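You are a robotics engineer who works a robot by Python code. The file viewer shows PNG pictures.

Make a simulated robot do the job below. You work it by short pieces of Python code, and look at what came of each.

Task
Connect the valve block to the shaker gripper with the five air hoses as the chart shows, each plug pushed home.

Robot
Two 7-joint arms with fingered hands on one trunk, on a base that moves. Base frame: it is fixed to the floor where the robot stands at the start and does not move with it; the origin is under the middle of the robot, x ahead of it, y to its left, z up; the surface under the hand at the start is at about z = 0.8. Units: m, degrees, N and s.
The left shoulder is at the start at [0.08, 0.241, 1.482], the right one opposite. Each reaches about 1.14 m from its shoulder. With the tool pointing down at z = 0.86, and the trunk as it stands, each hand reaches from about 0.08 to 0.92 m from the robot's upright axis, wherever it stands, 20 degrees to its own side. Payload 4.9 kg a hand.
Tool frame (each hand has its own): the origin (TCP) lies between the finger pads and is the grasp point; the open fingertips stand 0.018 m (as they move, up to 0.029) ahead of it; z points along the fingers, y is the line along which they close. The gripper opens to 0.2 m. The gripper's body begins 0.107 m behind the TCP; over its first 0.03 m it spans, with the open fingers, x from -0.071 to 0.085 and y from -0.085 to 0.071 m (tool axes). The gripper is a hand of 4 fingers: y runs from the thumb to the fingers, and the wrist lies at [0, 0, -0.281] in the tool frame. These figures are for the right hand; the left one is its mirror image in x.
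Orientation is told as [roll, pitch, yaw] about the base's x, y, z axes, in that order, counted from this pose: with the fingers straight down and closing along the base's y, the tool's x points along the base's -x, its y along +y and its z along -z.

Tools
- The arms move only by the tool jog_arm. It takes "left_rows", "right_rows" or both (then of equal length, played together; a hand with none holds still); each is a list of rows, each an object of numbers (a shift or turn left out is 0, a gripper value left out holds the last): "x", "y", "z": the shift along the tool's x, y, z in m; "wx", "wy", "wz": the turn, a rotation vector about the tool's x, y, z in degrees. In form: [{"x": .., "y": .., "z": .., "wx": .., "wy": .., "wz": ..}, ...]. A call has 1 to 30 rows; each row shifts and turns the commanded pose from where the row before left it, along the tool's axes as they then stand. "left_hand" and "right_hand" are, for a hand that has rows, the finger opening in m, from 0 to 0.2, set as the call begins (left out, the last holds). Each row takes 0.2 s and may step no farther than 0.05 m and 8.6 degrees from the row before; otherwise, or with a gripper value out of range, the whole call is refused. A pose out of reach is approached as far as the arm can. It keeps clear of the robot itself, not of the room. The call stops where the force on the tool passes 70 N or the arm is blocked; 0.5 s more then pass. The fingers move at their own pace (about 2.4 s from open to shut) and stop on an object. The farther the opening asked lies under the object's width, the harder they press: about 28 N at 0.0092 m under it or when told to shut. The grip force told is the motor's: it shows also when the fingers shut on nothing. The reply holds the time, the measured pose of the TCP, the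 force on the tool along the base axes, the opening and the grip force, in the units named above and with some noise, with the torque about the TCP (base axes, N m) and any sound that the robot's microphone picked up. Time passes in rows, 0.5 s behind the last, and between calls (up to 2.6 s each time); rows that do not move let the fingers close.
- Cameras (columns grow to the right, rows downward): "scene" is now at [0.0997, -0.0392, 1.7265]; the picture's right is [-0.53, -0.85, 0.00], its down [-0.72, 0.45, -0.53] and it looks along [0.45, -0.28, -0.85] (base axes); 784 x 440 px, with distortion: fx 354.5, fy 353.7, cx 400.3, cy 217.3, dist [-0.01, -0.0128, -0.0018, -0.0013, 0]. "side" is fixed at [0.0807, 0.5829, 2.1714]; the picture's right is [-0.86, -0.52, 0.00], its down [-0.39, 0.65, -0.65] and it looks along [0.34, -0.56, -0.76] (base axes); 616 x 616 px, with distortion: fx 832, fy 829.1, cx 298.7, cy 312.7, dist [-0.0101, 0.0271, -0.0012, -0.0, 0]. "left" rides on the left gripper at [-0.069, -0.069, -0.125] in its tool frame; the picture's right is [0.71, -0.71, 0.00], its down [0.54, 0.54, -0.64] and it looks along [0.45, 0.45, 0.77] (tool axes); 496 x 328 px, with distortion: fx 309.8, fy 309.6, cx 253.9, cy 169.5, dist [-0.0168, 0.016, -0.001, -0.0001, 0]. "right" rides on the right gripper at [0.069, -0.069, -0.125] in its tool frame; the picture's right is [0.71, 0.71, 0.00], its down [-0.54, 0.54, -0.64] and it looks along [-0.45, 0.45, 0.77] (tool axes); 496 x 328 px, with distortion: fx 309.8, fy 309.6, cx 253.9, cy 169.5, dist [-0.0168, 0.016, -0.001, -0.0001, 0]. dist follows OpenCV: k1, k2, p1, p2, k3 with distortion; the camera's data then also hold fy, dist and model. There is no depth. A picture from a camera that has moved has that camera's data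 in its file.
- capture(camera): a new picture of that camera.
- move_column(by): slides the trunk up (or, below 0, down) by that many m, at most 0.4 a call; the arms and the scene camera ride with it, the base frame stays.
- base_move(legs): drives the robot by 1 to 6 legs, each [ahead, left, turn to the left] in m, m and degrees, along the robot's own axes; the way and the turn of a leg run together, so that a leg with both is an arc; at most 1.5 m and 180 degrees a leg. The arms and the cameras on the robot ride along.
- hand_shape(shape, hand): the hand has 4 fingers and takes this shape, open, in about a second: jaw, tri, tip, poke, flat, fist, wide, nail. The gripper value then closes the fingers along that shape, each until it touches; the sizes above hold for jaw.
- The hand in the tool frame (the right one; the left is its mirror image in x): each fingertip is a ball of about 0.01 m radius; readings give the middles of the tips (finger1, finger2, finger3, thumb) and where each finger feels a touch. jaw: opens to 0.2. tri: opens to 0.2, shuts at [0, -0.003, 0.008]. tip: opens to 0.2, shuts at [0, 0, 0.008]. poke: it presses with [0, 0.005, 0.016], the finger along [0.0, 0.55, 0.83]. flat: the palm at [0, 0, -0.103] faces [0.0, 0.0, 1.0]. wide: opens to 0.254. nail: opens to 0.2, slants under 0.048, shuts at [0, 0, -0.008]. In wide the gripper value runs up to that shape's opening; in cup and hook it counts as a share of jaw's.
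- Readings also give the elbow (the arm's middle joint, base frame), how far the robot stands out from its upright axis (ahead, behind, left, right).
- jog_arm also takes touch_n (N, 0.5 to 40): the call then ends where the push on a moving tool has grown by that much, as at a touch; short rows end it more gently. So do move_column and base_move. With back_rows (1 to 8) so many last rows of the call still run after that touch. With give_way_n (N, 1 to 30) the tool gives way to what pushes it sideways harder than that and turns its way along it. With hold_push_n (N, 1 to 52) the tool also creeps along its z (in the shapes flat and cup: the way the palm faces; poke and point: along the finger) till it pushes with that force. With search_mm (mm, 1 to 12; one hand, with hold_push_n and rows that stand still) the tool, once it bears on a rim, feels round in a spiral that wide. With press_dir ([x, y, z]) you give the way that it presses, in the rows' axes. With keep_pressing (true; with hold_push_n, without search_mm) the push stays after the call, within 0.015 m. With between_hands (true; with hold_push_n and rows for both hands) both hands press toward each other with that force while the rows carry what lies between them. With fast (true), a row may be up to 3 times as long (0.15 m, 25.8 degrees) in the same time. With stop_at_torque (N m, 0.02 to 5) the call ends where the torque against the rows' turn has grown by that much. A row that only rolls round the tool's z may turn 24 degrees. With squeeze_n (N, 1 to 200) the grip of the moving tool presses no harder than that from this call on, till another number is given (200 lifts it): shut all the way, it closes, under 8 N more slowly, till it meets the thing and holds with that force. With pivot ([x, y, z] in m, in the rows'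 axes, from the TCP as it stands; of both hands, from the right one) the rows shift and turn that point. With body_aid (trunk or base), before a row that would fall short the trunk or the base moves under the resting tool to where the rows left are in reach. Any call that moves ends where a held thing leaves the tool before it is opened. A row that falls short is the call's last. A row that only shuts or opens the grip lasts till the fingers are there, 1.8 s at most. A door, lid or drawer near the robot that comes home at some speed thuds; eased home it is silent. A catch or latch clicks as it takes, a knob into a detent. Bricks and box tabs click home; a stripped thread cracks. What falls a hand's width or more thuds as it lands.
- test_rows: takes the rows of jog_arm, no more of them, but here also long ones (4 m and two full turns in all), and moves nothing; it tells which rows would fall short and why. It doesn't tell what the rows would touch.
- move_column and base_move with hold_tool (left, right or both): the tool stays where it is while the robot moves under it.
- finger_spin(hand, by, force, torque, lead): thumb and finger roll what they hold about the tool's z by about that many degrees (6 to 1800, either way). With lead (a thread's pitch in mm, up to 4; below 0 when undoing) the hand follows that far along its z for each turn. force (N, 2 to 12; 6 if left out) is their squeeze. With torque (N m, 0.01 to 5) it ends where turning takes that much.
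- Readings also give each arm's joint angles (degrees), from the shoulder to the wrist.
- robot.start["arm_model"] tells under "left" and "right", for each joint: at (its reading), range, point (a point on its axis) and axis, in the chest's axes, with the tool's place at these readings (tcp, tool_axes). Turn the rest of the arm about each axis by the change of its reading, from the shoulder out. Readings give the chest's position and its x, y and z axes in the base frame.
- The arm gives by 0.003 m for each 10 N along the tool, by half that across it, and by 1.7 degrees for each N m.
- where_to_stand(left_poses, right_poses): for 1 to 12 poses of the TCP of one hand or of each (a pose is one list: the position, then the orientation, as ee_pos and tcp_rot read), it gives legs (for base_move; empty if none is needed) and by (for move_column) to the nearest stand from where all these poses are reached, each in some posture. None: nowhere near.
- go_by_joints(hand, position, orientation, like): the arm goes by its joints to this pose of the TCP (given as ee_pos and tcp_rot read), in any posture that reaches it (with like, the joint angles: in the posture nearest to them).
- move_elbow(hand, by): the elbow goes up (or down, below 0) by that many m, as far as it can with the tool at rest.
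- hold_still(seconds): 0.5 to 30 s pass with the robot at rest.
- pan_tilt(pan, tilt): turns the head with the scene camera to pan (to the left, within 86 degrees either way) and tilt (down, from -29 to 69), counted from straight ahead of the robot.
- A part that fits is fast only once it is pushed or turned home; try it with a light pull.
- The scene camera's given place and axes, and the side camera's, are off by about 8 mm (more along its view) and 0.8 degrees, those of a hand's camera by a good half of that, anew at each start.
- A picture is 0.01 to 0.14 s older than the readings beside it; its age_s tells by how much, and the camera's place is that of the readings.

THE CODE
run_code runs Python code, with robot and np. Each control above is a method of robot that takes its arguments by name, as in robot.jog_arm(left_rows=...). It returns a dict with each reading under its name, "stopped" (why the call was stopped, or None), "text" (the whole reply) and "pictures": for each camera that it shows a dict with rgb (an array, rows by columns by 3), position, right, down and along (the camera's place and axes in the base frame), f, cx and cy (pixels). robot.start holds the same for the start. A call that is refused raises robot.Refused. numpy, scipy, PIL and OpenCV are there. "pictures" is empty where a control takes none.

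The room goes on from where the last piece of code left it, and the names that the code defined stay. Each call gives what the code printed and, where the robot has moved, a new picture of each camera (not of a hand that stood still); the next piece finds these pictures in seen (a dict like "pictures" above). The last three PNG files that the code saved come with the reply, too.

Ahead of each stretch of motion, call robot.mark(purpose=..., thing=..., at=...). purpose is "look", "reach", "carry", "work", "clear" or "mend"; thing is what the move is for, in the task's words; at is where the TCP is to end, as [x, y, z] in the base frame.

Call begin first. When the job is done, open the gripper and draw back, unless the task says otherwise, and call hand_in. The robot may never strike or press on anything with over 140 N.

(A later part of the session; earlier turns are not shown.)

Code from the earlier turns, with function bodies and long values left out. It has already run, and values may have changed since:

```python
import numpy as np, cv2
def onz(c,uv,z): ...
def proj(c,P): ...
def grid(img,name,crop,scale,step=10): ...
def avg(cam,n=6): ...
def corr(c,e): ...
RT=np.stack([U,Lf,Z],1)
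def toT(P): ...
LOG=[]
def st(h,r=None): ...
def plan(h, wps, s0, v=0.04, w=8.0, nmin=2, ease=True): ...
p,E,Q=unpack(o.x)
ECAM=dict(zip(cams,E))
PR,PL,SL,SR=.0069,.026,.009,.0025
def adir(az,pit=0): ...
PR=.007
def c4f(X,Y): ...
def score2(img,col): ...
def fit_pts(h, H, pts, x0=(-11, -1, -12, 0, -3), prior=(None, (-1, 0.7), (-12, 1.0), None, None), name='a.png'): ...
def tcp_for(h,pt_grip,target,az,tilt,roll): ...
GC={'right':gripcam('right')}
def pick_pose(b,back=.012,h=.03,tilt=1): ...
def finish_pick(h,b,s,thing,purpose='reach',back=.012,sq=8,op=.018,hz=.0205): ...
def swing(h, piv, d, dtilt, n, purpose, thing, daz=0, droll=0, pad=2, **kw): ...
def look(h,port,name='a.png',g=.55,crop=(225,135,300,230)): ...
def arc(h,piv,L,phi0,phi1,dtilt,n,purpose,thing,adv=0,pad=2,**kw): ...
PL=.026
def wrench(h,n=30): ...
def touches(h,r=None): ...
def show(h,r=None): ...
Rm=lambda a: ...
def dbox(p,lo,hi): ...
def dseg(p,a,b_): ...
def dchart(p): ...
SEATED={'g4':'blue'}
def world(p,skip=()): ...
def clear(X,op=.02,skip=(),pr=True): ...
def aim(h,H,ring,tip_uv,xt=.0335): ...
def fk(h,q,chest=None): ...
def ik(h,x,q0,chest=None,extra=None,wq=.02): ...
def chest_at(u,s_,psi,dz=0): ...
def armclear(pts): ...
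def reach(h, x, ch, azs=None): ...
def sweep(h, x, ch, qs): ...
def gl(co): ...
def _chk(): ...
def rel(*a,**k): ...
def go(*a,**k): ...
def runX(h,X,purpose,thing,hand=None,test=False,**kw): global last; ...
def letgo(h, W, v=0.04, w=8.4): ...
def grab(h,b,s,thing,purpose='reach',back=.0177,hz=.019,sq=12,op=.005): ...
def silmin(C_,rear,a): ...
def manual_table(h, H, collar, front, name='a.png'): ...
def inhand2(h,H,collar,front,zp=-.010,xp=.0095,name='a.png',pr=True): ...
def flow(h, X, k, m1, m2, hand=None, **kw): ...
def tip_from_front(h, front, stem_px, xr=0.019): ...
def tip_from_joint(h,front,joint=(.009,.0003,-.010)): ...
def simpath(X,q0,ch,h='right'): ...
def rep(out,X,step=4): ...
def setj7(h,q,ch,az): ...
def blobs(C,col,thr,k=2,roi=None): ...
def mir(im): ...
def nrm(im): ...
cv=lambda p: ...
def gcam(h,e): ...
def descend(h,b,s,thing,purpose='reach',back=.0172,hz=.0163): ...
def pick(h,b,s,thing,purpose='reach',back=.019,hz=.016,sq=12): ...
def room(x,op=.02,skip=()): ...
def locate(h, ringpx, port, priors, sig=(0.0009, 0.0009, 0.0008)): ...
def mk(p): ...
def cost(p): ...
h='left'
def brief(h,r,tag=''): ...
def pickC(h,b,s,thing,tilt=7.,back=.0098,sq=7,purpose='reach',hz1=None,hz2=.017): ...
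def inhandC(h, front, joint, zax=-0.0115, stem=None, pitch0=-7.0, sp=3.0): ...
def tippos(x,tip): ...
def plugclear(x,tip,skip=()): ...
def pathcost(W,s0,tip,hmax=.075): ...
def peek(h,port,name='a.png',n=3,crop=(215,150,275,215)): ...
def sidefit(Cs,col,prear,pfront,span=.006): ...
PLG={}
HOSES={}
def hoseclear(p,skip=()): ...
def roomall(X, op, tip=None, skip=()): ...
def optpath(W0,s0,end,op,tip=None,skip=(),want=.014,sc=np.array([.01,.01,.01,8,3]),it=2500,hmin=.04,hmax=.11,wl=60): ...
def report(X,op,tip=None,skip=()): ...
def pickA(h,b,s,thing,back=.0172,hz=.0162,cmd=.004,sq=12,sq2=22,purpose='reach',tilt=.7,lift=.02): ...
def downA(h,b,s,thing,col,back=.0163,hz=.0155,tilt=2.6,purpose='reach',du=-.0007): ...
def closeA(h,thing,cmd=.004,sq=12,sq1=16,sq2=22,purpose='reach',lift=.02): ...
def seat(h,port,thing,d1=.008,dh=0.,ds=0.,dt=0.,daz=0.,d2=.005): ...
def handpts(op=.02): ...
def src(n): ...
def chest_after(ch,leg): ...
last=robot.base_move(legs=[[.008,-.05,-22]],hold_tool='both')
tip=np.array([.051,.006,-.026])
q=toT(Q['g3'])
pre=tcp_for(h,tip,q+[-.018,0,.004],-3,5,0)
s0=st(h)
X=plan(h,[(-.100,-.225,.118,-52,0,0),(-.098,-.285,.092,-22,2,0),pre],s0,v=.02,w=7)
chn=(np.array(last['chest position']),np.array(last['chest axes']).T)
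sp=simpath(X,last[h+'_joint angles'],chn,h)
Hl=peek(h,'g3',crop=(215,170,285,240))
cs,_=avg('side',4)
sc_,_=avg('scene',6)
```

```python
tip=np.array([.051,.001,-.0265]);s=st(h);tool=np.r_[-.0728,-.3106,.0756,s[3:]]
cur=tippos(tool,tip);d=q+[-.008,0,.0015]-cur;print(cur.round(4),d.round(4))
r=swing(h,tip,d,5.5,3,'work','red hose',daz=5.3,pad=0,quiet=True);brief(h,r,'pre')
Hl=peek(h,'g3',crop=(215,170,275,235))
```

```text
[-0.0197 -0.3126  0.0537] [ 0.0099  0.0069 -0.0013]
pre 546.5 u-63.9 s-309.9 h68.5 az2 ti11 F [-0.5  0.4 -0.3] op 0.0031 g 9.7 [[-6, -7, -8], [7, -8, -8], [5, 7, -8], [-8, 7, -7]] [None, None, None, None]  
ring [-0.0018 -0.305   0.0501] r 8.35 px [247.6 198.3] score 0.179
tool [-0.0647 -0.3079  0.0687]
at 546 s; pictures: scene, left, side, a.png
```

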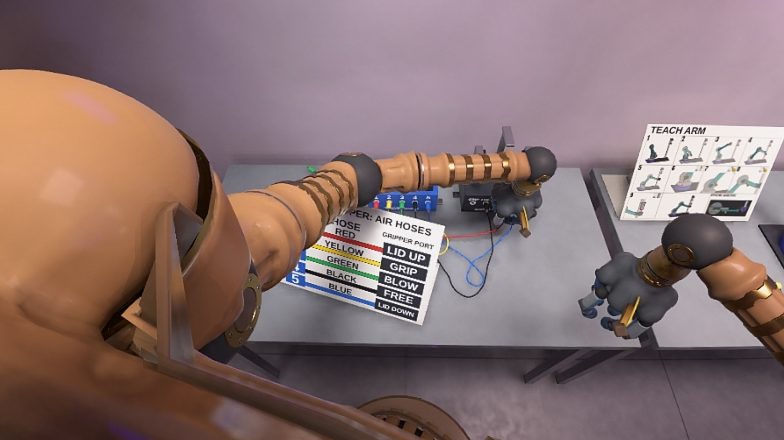

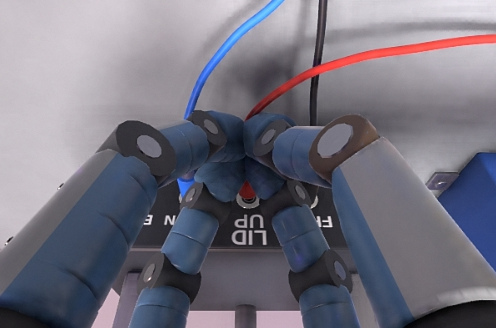

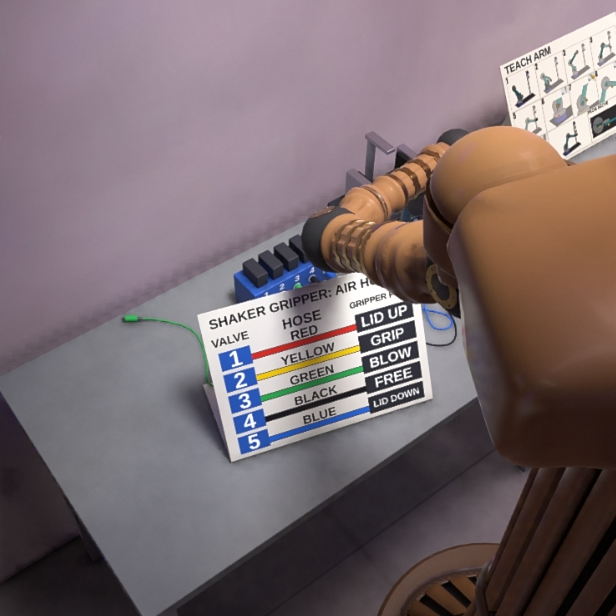

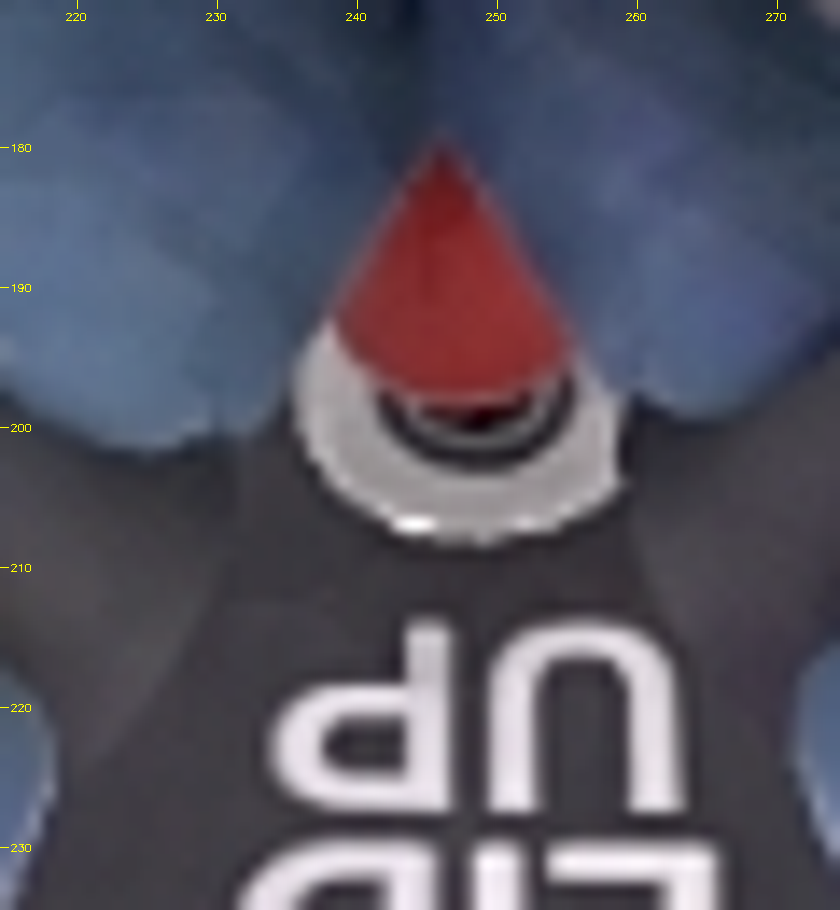

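```python
r=rel(h,[[.002,.0006,-.0002],[.0028,0,-.0017],[.0022,0,-.0014],[0,0,0],[0,0,0]],'work','red hose',quiet=True);brief(h,r,'feed');print((np.array(r[h+'_mean force'])@RT).round(1))
Hl=peek(h,'g3',crop=(215,170,275,235))
```

```text
feed 548.0 u-58.7 s-308.0 h65.2 az2 ti11 F [-2.7 -0.5 -0.2] op 0.0027 g 22.0 [[-6, -7, -8], [6, -6, -7], [5, 7, -7], [-8, 7, -7]] [None, None, None, None]  
[-2.6 -0.1 -0. ]
ring [-0.0018 -0.3061  0.0506] r 7.73 px [247.1 198.5] score 0.111
tool [-0.0586 -0.3084  0.065 ]
at 548 s; pictures: scene, left, side, a.png
```

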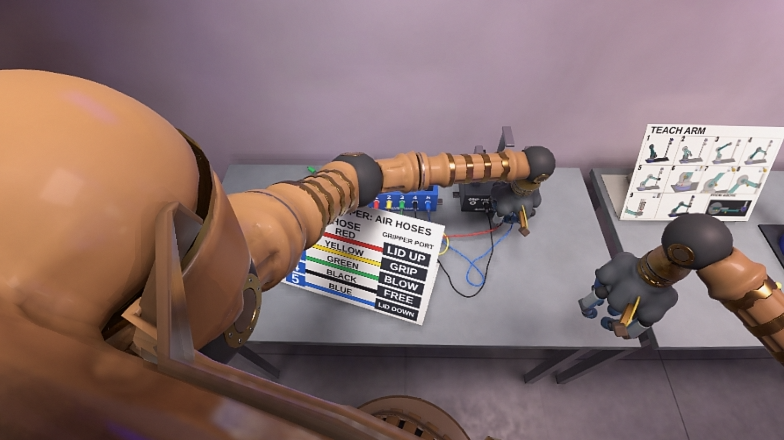

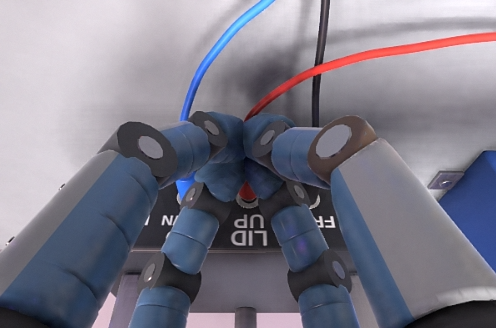

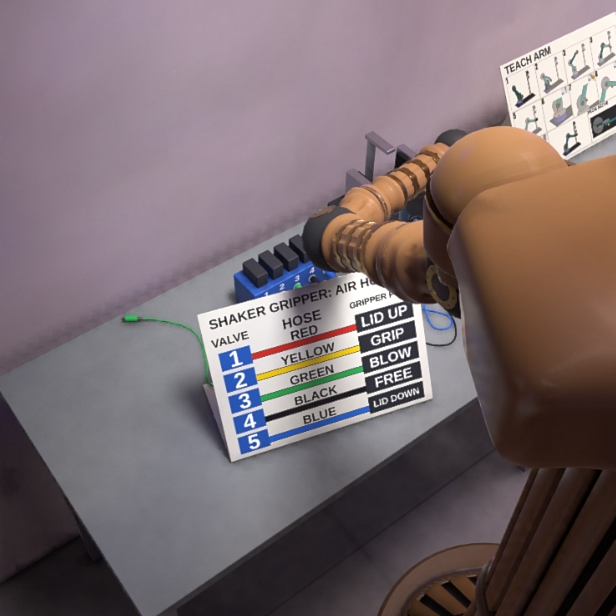

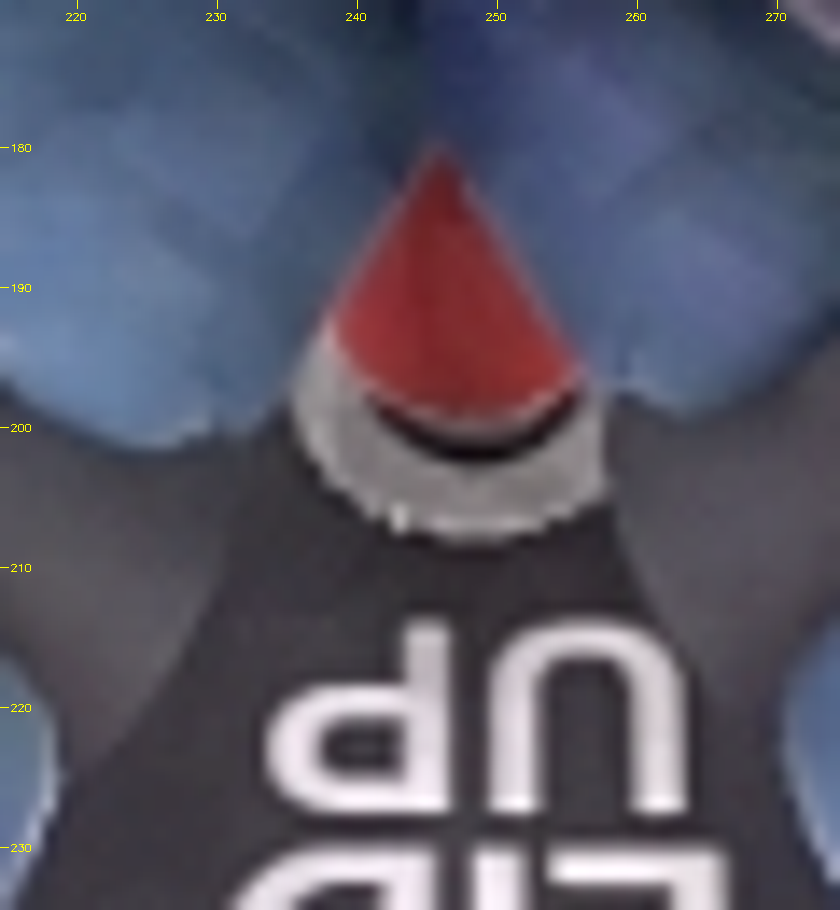

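```python
ok=seat(h,'g3','red hose',d1=.008,dh=-.0025,dt=-1.5);print(ok)
Hl=peek(h,'g3',crop=(215,170,275,235))
```

```text
push 549.1 u-53.9 s-310.9 h64.0 az2 ti9 F [-10.5  -1.1  -0.5] op 0.0033 g 22.1 [[-6, -7, -8], [6, -6, -7], [4, 7, -7], [-8, 7, -7]] [None, None, None, None]  
push 549.9 u-52.1 s-310.7 h62.3 az2 ti8 F [-18.7   0.6   0.1] op 0.0035 g 21.4 [[-6, -6, -7], [5, -7, -6], [3, 7, -6], [-8, 7, -7]] [None, None, None, None]  
False
ring [-0.0018 -0.3057  0.0508] r 8.58 px [250.9 198.6] score 0.065
tool [-0.053  -0.3106  0.0638]
at 550 s; pictures: scene, left, side, a.png
```

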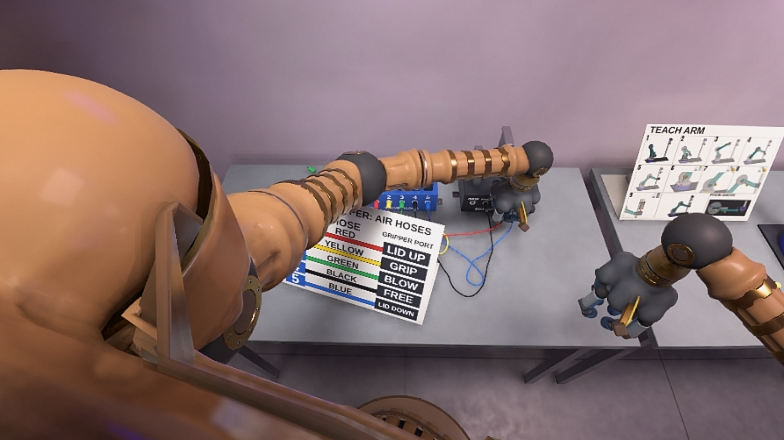

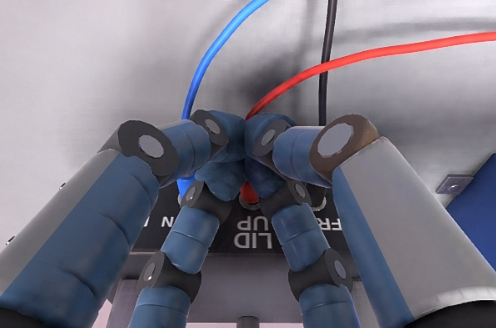

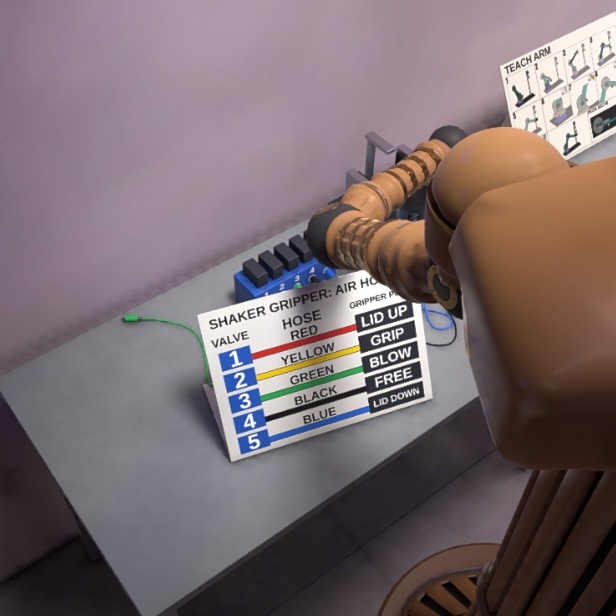

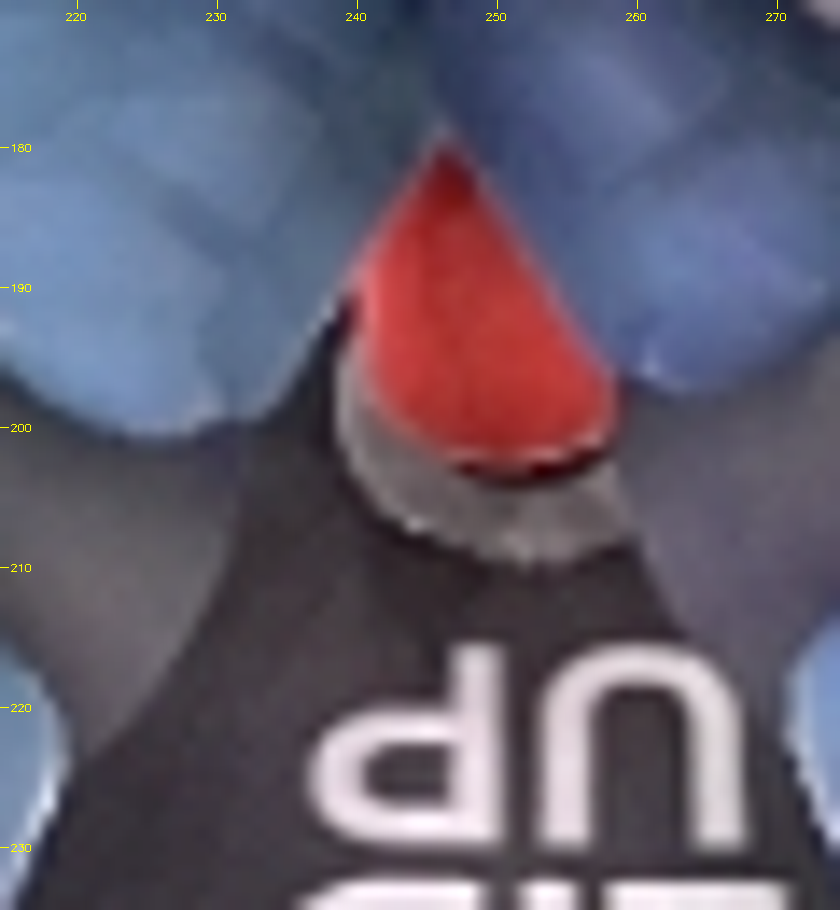

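```python
r=rel(h,[[-.002,.0022,0],[0,.0018,0],[.002,.0003,0],[.0015,.0003,0]],'work','red hose',quiet=True);brief(h,r,'push')
Hl=peek(h,'g3',crop=(215,170,275,235))
```

```text
push 550.9 u-48.2 s-305.1 h63.7 az2 ti9 F [-15.5  -1.3   0.8] op 0.0035 g 21.9 [[-6, -6, -7], [5, -7, -6], [3, 6, -6], [-8, 7, -7]] [None, None, None, None] snap 
ring [-0.0018 -0.3057  0.0512] r 7.38 px [246.3 196.6] score 0.066
tool [-0.0497 -0.3072  0.0633]
at 551 s; pictures: scene, left, side, a.png
```

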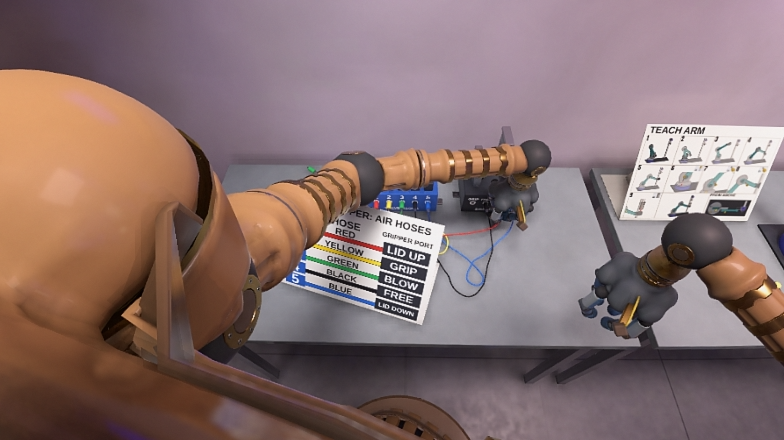

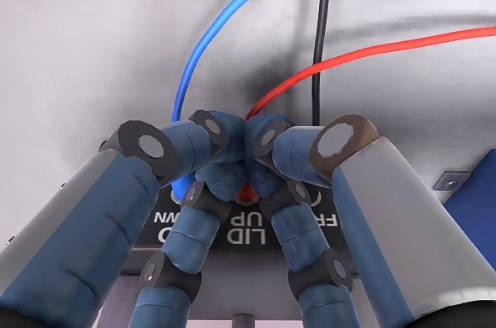

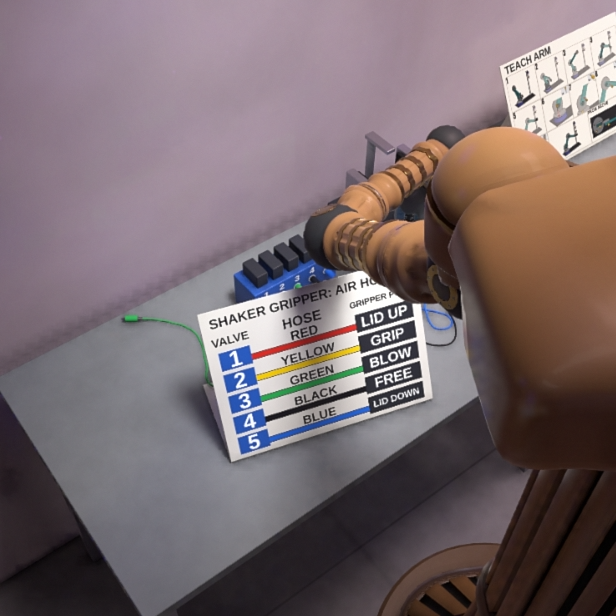

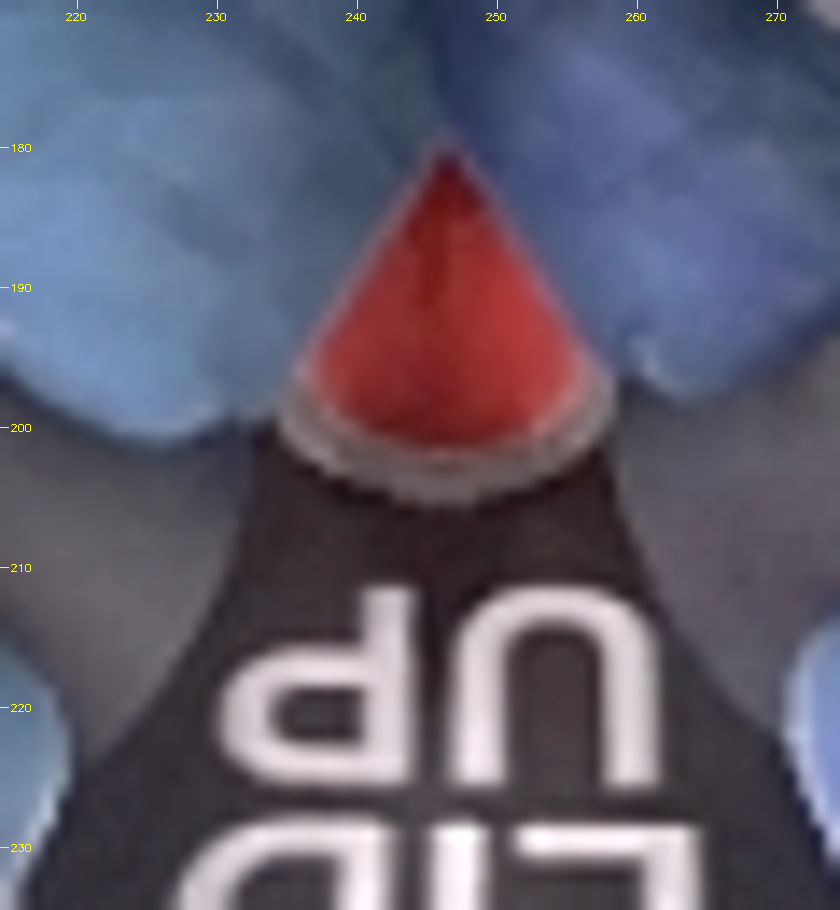

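```python
back=.0128
r=rel(h,[[-back*.36,-.0011,0],[-back*.36,-.0011,0],[-back*.28,-.0008,0],[0,0,0],[0,0,0]],'work','red hose',quiet=True);brief(h,r,'pull');print('pull force',(np.array(r[h+'_mean force'])@RT).round(1))
Hl=peek(h,'g3',crop=(215,170,275,235))
cs,_=avg('side',6);Cs=corr(cs,ECAM['side']);grid(cs['rgb'],'b.png',(100,280,240,400),8,step=10)
```

```text
pull 552.3 u-52.4 s-305.5 h63.0 az2 ti9 F [ 4.1 -1.   0.7] op 0.0027 g 22.3 [[-5, -7, -7], [6, -6, -6], [3, 7, -7], [-8, 7, -7]] [None, None, None, None]  
pull force [2.6 0.5 1.1]
ring [-0.0018 -0.3045  0.051 ] r 7.39 px [246.2 198.5] score 0.081
tool [-0.0525 -0.3064  0.0627]
at 552 s; pictures: scene, left, side, a.png, b.png
```

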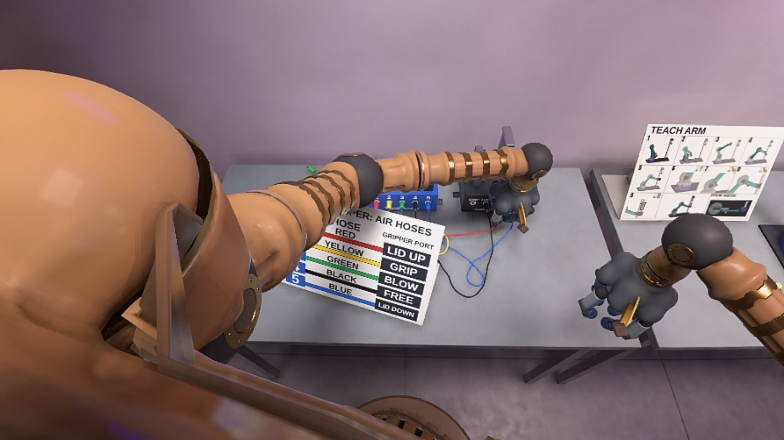

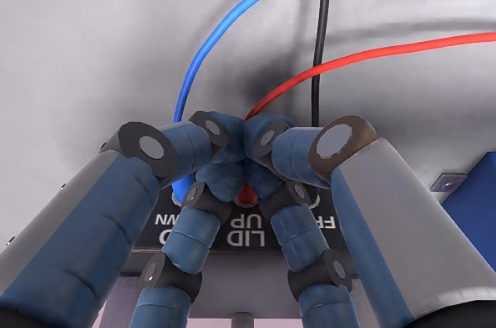

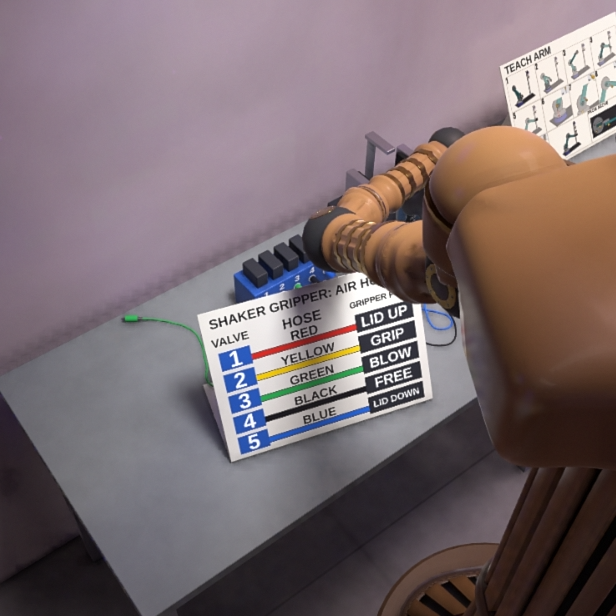

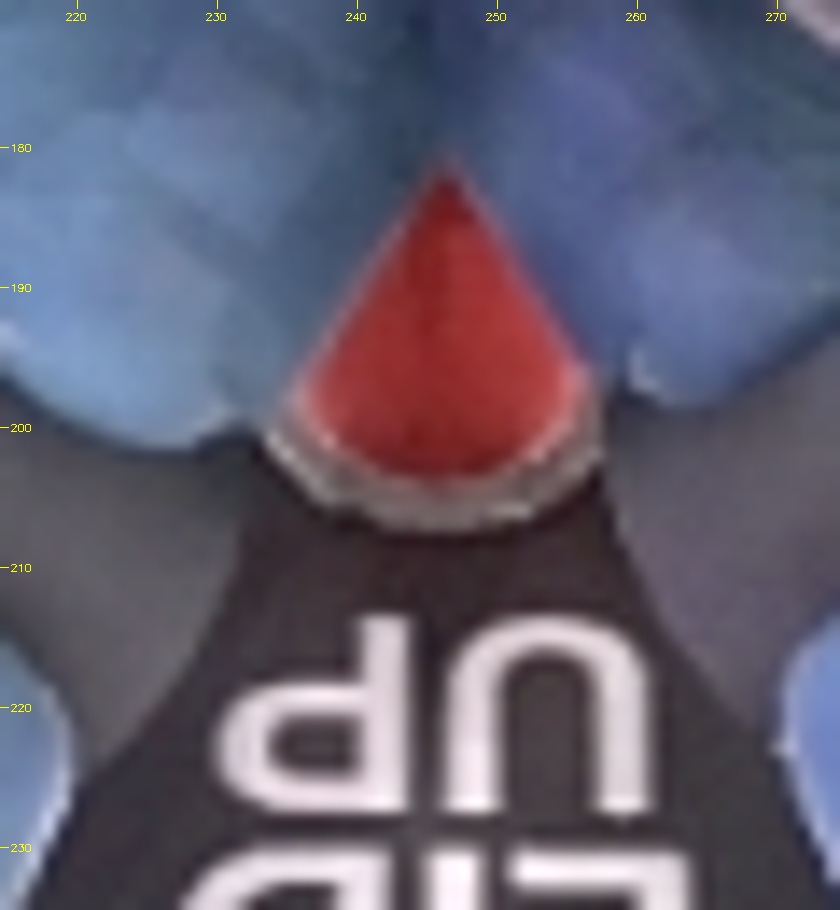

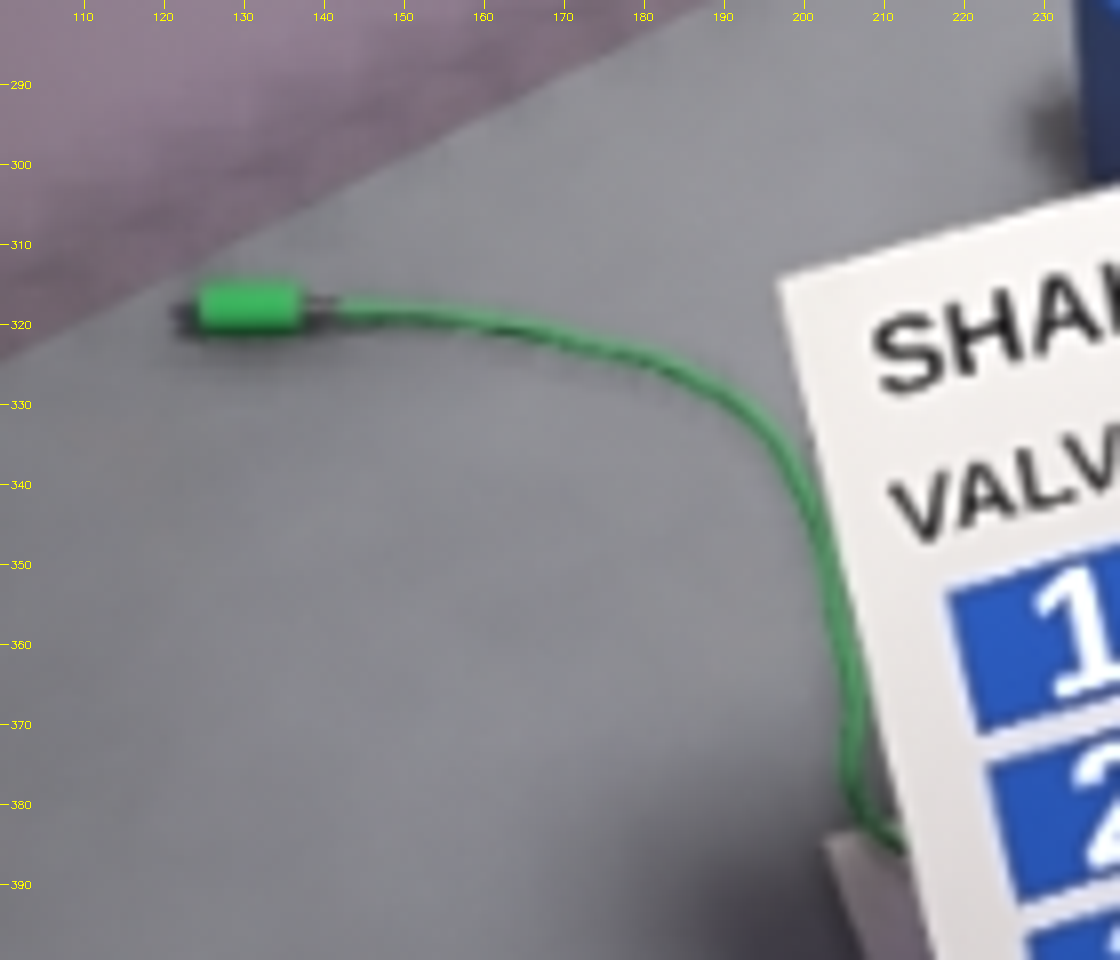

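```python
SEATED['g3']='red'
bG=sidefit(Cs,'green',(137.5,317.5),(124.5,318));PLG['G2']=bG
t=np.array([bG[0],bG[1],0])-adir(bG[2])*.016;clear(np.array([t[0],t[1],.0155,bG[2],2.6,0]),.026)
HOSES['g3']=[np.array(p) for p in ([-.04,-.3057,.05],[-.075,-.295,.047],[-.10,-.26,.045],[-.115,-.2,.045],[-.115,-.1,.045],[-.1,0.05,.045])]
s0=st(h)
X0=[s0,s0,s0+[-.0005,0,.003,0,-1,0],s0+[0,0,.012,0,-2,0]]
X1=plan(h,[(-.058,s0[1]+.003,.105,4,4),(-.068,-.255,.135,20,1),(-.058,-.12,.155,50,0),(-.04,.03,.16,72,0)],X0[-1],v=.04)
XA=np.vstack([X0,X1]);report(XA,.0255,skip=('g3',));print(len(XA))
chn=(np.array(last['chest position']),np.array(last['chest axes']).T);sp=simpath(XA,last[h+'_joint angles'],chn,h);print(sp[-1][0].round(),sp[-1][3].round(3),[int(x[4]*1e3) for x in sp])
for p in ([-.03,.145,.009],[.013,.245,.009],[.15,.31,.009],[-.1,.15,.009]):
    x=XA[-1];pg=Rm(x[3:]).T@(np.array(p)-x[:3]);print(p,proj(GC[h],pg).round())
```

```text
plug rear u,s,az [159.72 303.64  54.72] score 0.17
{'table': (np.float64(-2.1), 'RLdistal', 0), 'wall': (np.float64(0.6), 'palm', 0)}
hard [10, 10, 11, 13, 19, 37, 40, 37, 32, 29, 51, 41, 40, 39, 37, 35, 35]
soft [10, 10, 12, 19, 30, 51, 64, 69, 83, 99, 96, 87, 87, 88, 88, 88, 87]
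plug [50, 50, 50, 50, 50, 50, 50, 50, 50, 50, 50, 50, 50, 50, 50, 50, 50]
17
[  70.   39.  -76.  103.   40. -108.   75.] [-0.327  0.313  0.341] [68, 68, 71, 77, 85, 93, 88, 82, 77, 73, 69, 68, 69, 69, 70, 72, 73]
[-0.03, 0.145, 0.009] [[272. 155.]]
[0.013, 0.245, 0.009] [[261. 218.]]
[0.15, 0.31, 0.009] [[190. 262.]]
[-0.1, 0.15, 0.009] [[335. 142.]]
at 552 s; pictures: none, as the robot has not moved
```

```python
X1=plan(h,[(-.058,s0[1]+.003,.105,4,4),(-.068,-.255,.135,16,1),(-.058,-.10,.155,42,0),(-.04,.08,.155,62,0),(-.02,.18,.125,68,0)],X0[-1],v=.04)
XA=np.vstack([X0,X1]);report(XA,.0255,skip=('g3',));print(len(XA))
XP=plan(h,[(-.02,.17,.0155,68,2.6,0)],XA[-1])
sp=simpath(np.vstack([XA,XP]),last[h+'_joint angles'],chn,h);print(sp[len(XA)-1][0].round(),sp[len(XA)-1][3].round(3),sp[-1][0].round(),sp[-1][3].round(3),[int(x[4]*1e3) for x in sp])
qe,_,_=ik(h,s0,last[h+'_joint angles'],chn,extra=lambda q,pts:(toT(pts[3])[2]-.53)*1e3);print(qe.round())
sp=simpath(np.vstack([XA,XP]),qe,chn,h);print(sp[len(XA)-1][0].round(),sp[len(XA)-1][3].round(3),sp[-1][0].round(),sp[-1][3].round(3),[int(x[4]*1e3) for x in sp])
```

```text
hard [10, 10, 11, 13, 19, 38, 41, 36, 32, 44, 43, 39, 37, 35, 33, 30, 33, 29, 37, 42]
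soft [10, 10, 12, 19, 30, 52, 66, 78, 99, 96, 88, 84, 84, 83, 83, 83, 80, 83, 89, 93]
plug [50, 50, 50, 50, 50, 50, 50, 50, 50, 50, 50, 50, 50, 50, 50, 50, 50, 50, 50, 50]
20
[  87.   41.  -82.   99.   42. -102.   57.] [-0.376  0.385  0.349] [ 86.  37. -87.  89.  34. -91.  55.] [-0.388  0.357  0.325] [68, 68, 71, 77, 85, 93, 87, 81, 77, 74, 72, 73, 72, 75, 79, 80, 79, 75, 72, 70, 60, 37, 12, -3, -11]
[  22.   72. -112.   70.   69.  -64.   47.]
[  80.   79. -116.   99.   74.  -66.   79.] [-0.263  0.466  0.582] [  75.   71. -122.   89.   66.  -61.   80.] [-0.252  0.425  0.518] [140, 140, 144, 146, 152, 167, 180, 191, 192, 190, 187, 182, 178, 173, 169, 166, 158, 147, 139, 135, 123, 99, 75, 60, 51]
at 552 s; pictures: none, as the robot has not moved
```

```python
r=runX(h,XA+np.array([.002,0,0,0,0,0]),'clear','red hose',hand=.0255)
Hl,_=avg(h,4);CL=corr(Hl,ECAM[h]);grid(Hl['rgb'],'a.png',(0,0,496,328),3,step=50)
cs,_=avg('side',4);Cs=corr(cs,ECAM['side'])
```

```text
left T [-0.0199  0.1778  0.1272 67.7997  0.2121  0.0707] F(T) [-0.   0.1  0. ]  M [0.01 0.04 0.03] open 0.0255 grip 0.0
  j [87.8, 45.2, -86.2, 100.1, 45.7, -99.7, 60.5] elbow [-0.368  0.407  0.366] stopped None t 557.5 
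  tips [[-15.7, -16.3, -7.8], [17.3, -16.6, -8.1], [16.4, 16.4, -8.2], [-17.0, 16.2, -8.4]]
  touch [None, None, None, None]
at 558 s; pictures: scene, left, side, a.png
```

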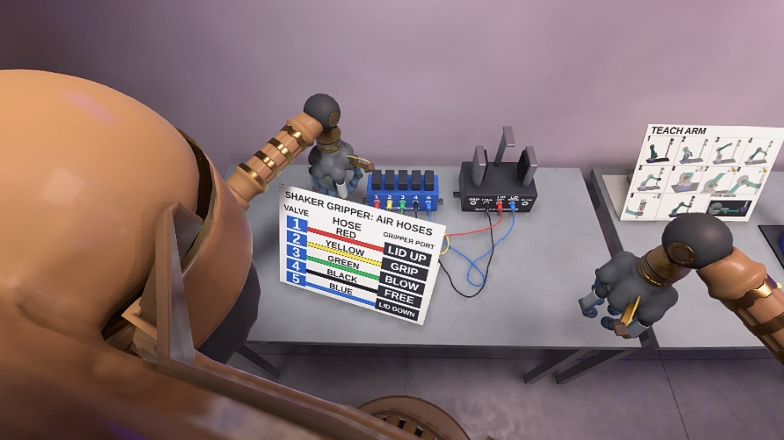

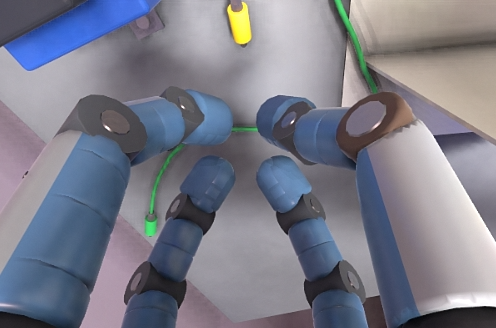

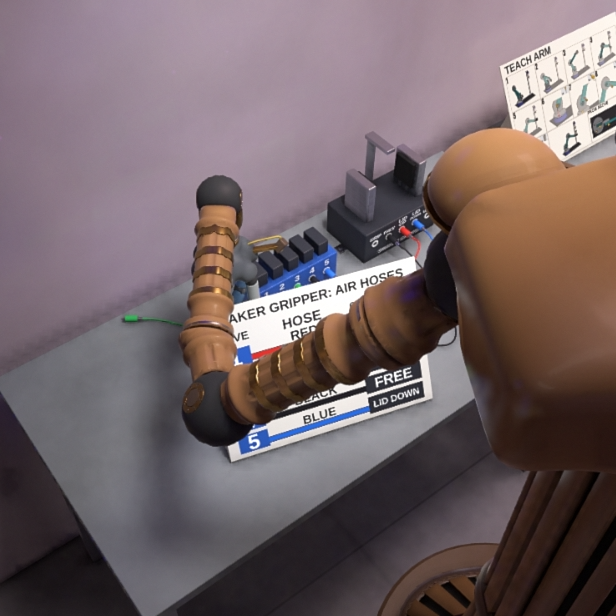

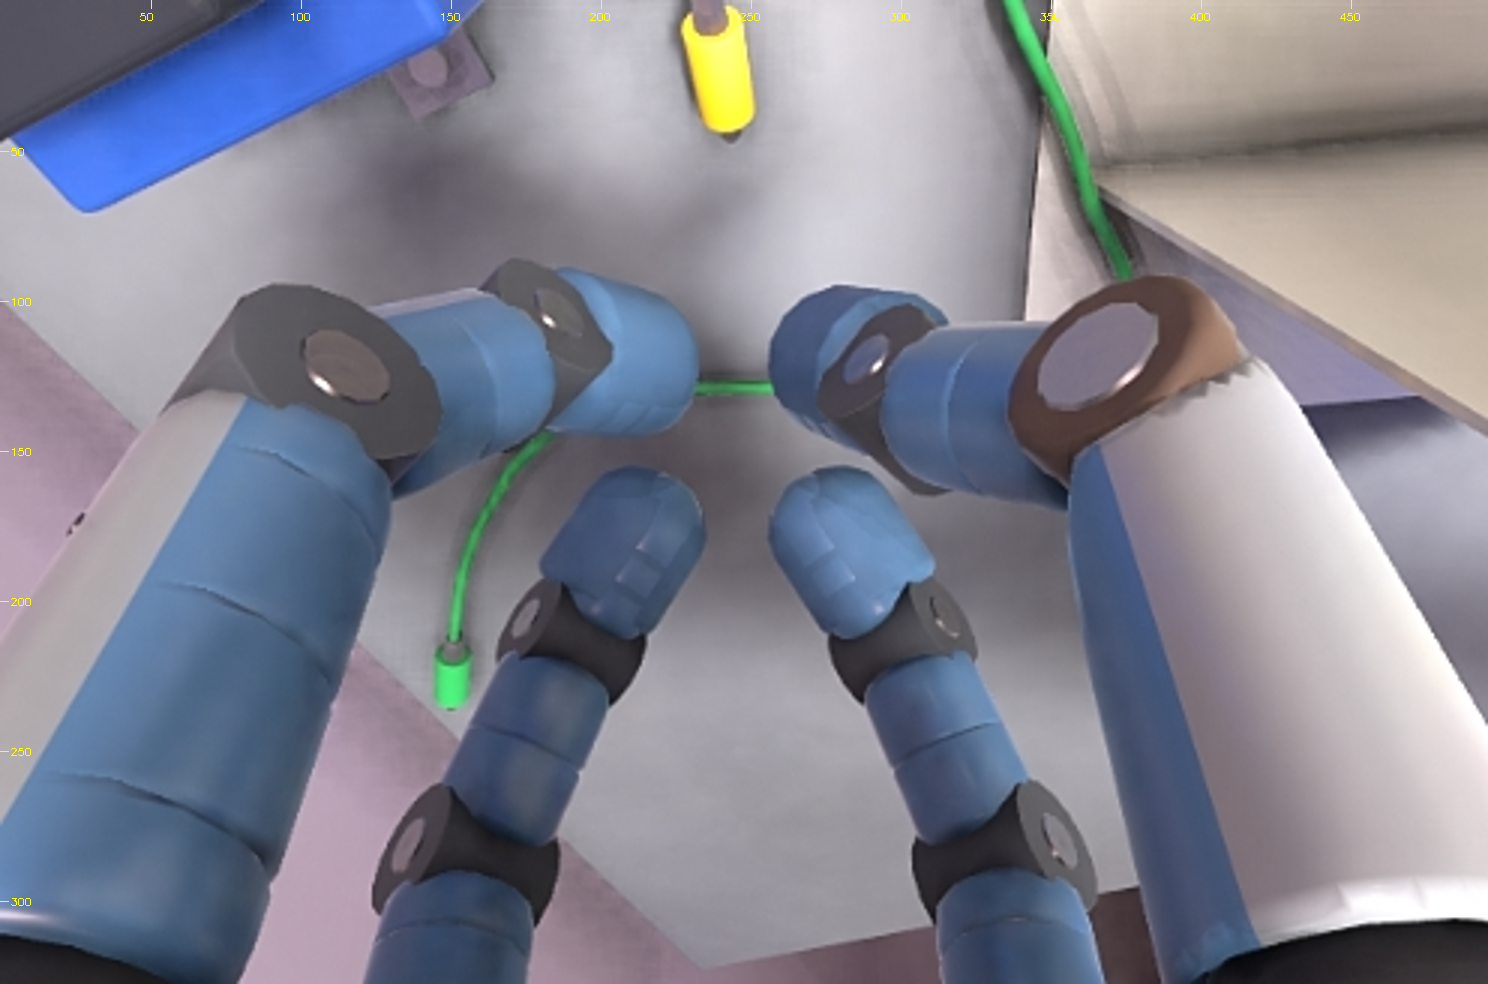

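```python
grid(Hl['rgb'],'a.png',(205,0,275,60),14,step=10)
for z in (.009,.02,.03): print(z,[toT(onz(CL,p,.8+z))[:2].round(4).tolist() for p in [(237,8),(242.5,39),(243.5,44)]])
print('G2',[toT(onz(CL,p,.809))[:2].round(4).tolist() for p in [(151,218),(150.5,233)]])
print('green',[toT(onz(CL,p,.806))[:2].round(3).tolist() for p in [(338,2),(355,40),(375,90),(250,129),(180,147),(160,175)]])
print('table edge',[toT(onz(CL,p,.802))[:2].round(3).tolist() for p in [(5,104),(45,142),(120,214),(150,240),(233,322)]])
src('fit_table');print(PR,PL,SL,SR)
```

```text
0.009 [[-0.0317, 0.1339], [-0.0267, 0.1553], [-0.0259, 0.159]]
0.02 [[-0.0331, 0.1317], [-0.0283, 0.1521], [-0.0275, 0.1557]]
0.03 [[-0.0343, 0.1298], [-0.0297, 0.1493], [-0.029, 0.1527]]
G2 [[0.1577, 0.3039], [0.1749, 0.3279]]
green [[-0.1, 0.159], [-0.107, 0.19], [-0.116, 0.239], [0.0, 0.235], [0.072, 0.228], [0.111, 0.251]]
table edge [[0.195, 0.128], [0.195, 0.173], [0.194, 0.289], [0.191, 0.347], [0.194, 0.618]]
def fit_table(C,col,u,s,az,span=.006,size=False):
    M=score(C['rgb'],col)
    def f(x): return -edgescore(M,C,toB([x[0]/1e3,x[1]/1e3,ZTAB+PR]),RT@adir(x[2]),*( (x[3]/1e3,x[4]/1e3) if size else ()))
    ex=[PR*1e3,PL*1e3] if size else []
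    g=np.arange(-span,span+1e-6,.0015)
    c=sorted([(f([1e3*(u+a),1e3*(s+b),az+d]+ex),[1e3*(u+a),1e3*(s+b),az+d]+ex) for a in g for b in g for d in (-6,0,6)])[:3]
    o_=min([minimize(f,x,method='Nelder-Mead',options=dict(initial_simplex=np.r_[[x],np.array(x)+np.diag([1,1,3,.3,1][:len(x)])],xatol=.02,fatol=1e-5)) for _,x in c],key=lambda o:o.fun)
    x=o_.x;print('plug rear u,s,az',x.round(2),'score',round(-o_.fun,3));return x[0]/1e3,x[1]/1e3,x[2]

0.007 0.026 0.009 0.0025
at 558 s; pictures: a.png
```

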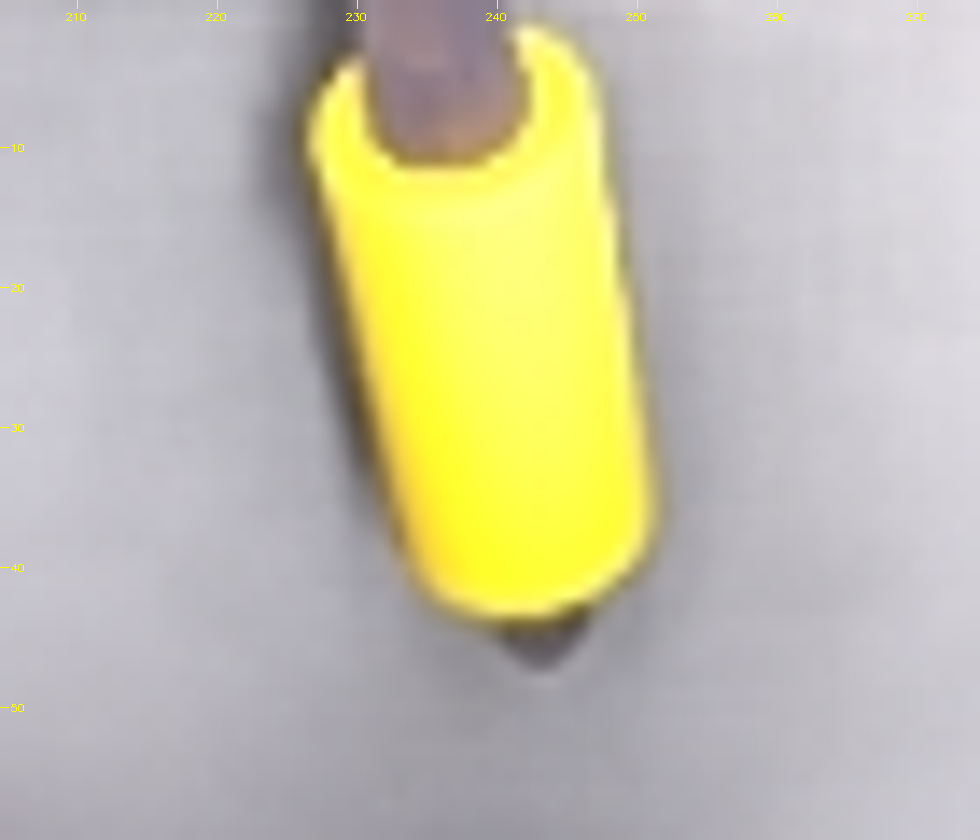

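```python
FT=[.007,0,-.0096];s0=st(h)
for tilt in (-15,-20,-25):
    for roll in (0,-6):
        e=np.array(tcp_for(h,FT,[-.0293,.146,.0232],75,tilt,roll));print(tilt,roll,end=' ');clear(e,-1)
for s_ in (.19,.20,.21):
    t=np.array([-.018,s_,0])-adir(77)*.016;print(s_,end=' ');clear(np.array([t[0],t[1],.0155,77,2.6,0]),.026)
chn=(np.array(last['chest position']),np.array(last['chest axes']).T)
for eh in (.48,.53,.57):
    qe,_,_=ik(h,s0,last[h+'_joint angles'],chn,extra=lambda q,pts:(toT(pts[3])[2]-eh)*1e3)
    e=np.array(tcp_for(h,FT,[-.0293,.146,.0232],75,-20,0));t=np.array([-.018,.20,0])-adir(77)*.016
    XX=plan(h,[e,e+[.015,.068,0,0,0,0],(t[0],t[1],.04,77,0,0),(t[0],t[1],.0155,77,2.6,0)],s0)
    sp=simpath(XX,qe,chn,h);print(eh,qe.round(),sp[-1][0].round(),sp[-1][3].round(3),[int(x[4]*1e3) for x in sp])
```

```text
-15 0 {'valve': (np.float64(-0.2), 'RRmiddle', 0), 'table': (np.float64(10.2), 'FLdistal', 0), 'v1': (np.float64(29.6), 'RRmiddle', 0)}
-15 -6 {'valve': (np.float64(4.0), 'RRmiddle', 0), 'table': (np.float64(9.5), 'FLdistal', 0), 'v1': (np.float64(31.4), 'RRmiddle', 0)}
-20 0 {'valve': (np.float64(5.0), 'RRmiddle', 0), 'table': (np.float64(10.2), 'FLdistal', 0), 'v1': (np.float64(33.0), 'RRmiddle', 0)}
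-20 -6 {'valve': (np.float64(8.7), 'RRmiddle', 0), 'table': (np.float64(9.5), 'FLdistal', 0), 'v1': (np.float64(34.8), 'RRmiddle', 0)}
-25 0 {'valve': (np.float64(10.6), 'RRmiddle', 0), 'table': (np.float64(10.2), 'FLdistal', 0), 'v1': (np.float64(36.3), 'RRmiddle', 0)}
-25 -6 {'valve': (np.float64(14.1), 'RRmiddle', 0), 'table': (np.float64(9.5), 'FLdistal', 0), 'v1': (np.float64(37.7), 'RRdistal', 0)}
0.19 {'valve': (np.float64(5.3), 'palm', 0), 'table': (np.float64(-2.1), 'RLdistal', 0), 'v1': (np.float64(32.7), 'RRmiddle', 0)}
0.2 {'valve': (np.float64(14.5), 'palm', 0), 'table': (np.float64(-2.1), 'RLdistal', 0)}
0.21 {'valve': (np.float64(24.0), 'palm', 0), 'table': (np.float64(-2.1), 'RLdistal', 0)}
0.48 [  85.   64. -103.   99.   62.  -83.   73.] [  84.   56. -107.   89.   53.  -77.   78.] [-0.325  0.429  0.422] [100, 73, 36, 14, 26, 29, 30, 35, 26, 17]
0.53 [  83.   72. -109.   99.   68.  -75.   76.] [  81.   63. -113.   89.   59.  -71.   83.] [-0.297  0.437  0.462] [115, 87, 49, 26, 38, 42, 43, 48, 39, 31]
0.57 [  81.   78. -114.   99.   73.  -69.   79.] [  78.   68. -118.   89.   64.  -65.   86.] [-0.274  0.437  0.495] [124, 98, 59, 35, 47, 49, 53, 59, 50, 42]
at 558 s; pictures: none, as the robot has not moved
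```

```python
robot.mark(purpose='reach',thing='yellow hose',at=[float(a) for a in last['left_ee_pos']])
last=robot.move_elbow(hand='left',by=.21);LOG.append(last);print(last['stopped'],last[h+'_joint angles'],toT(last[h+'_elbow']).round(3),st(h).round(4))
chn=(np.array(last['chest position']),np.array(last['chest axes']).T);s0=st(h)
e=np.array(tcp_for(h,FT,[-.0293,.146,.0232],75,-25,0));m=np.array(tcp_for(h,FT,[-.0293,.146,.040],75,-25,0))
m2=np.array(tcp_for(h,FT,[-.026,.166,.080],73,-18,0))
X=plan(h,[m2,m],s0,v=.025,w=6);report(X,-1);report(X[:3],.02)
sp=simpath(plan(h,[m2,m,e,e+[.012,.068,0,0,0,0]],s0),last[h+'_joint angles'],chn,h);print([int(x[4]*1e3) for x in sp])
```

```text
None [81.5, 77.0, -113.7, 100.1, 71.7, -69.8, 78.5] [-0.272  0.473  0.566] [-0.0198  0.1781  0.1268 67.7994  0.2828  0.1414]
hard [45, 46, 48, 42, 32, 22, 16, 13]
soft [96, 92, 84, 73, 60, 47, 39, 36]
plug [50, 50, 50, 50, 50, 50, 50, 50]
hard [42, 42, 38]
soft [94, 91, 84]
plug [50, 50, 50]
[132, 120, 94, 57, 26, 38, 49, 55]
at 560 s; pictures: scene, side
```

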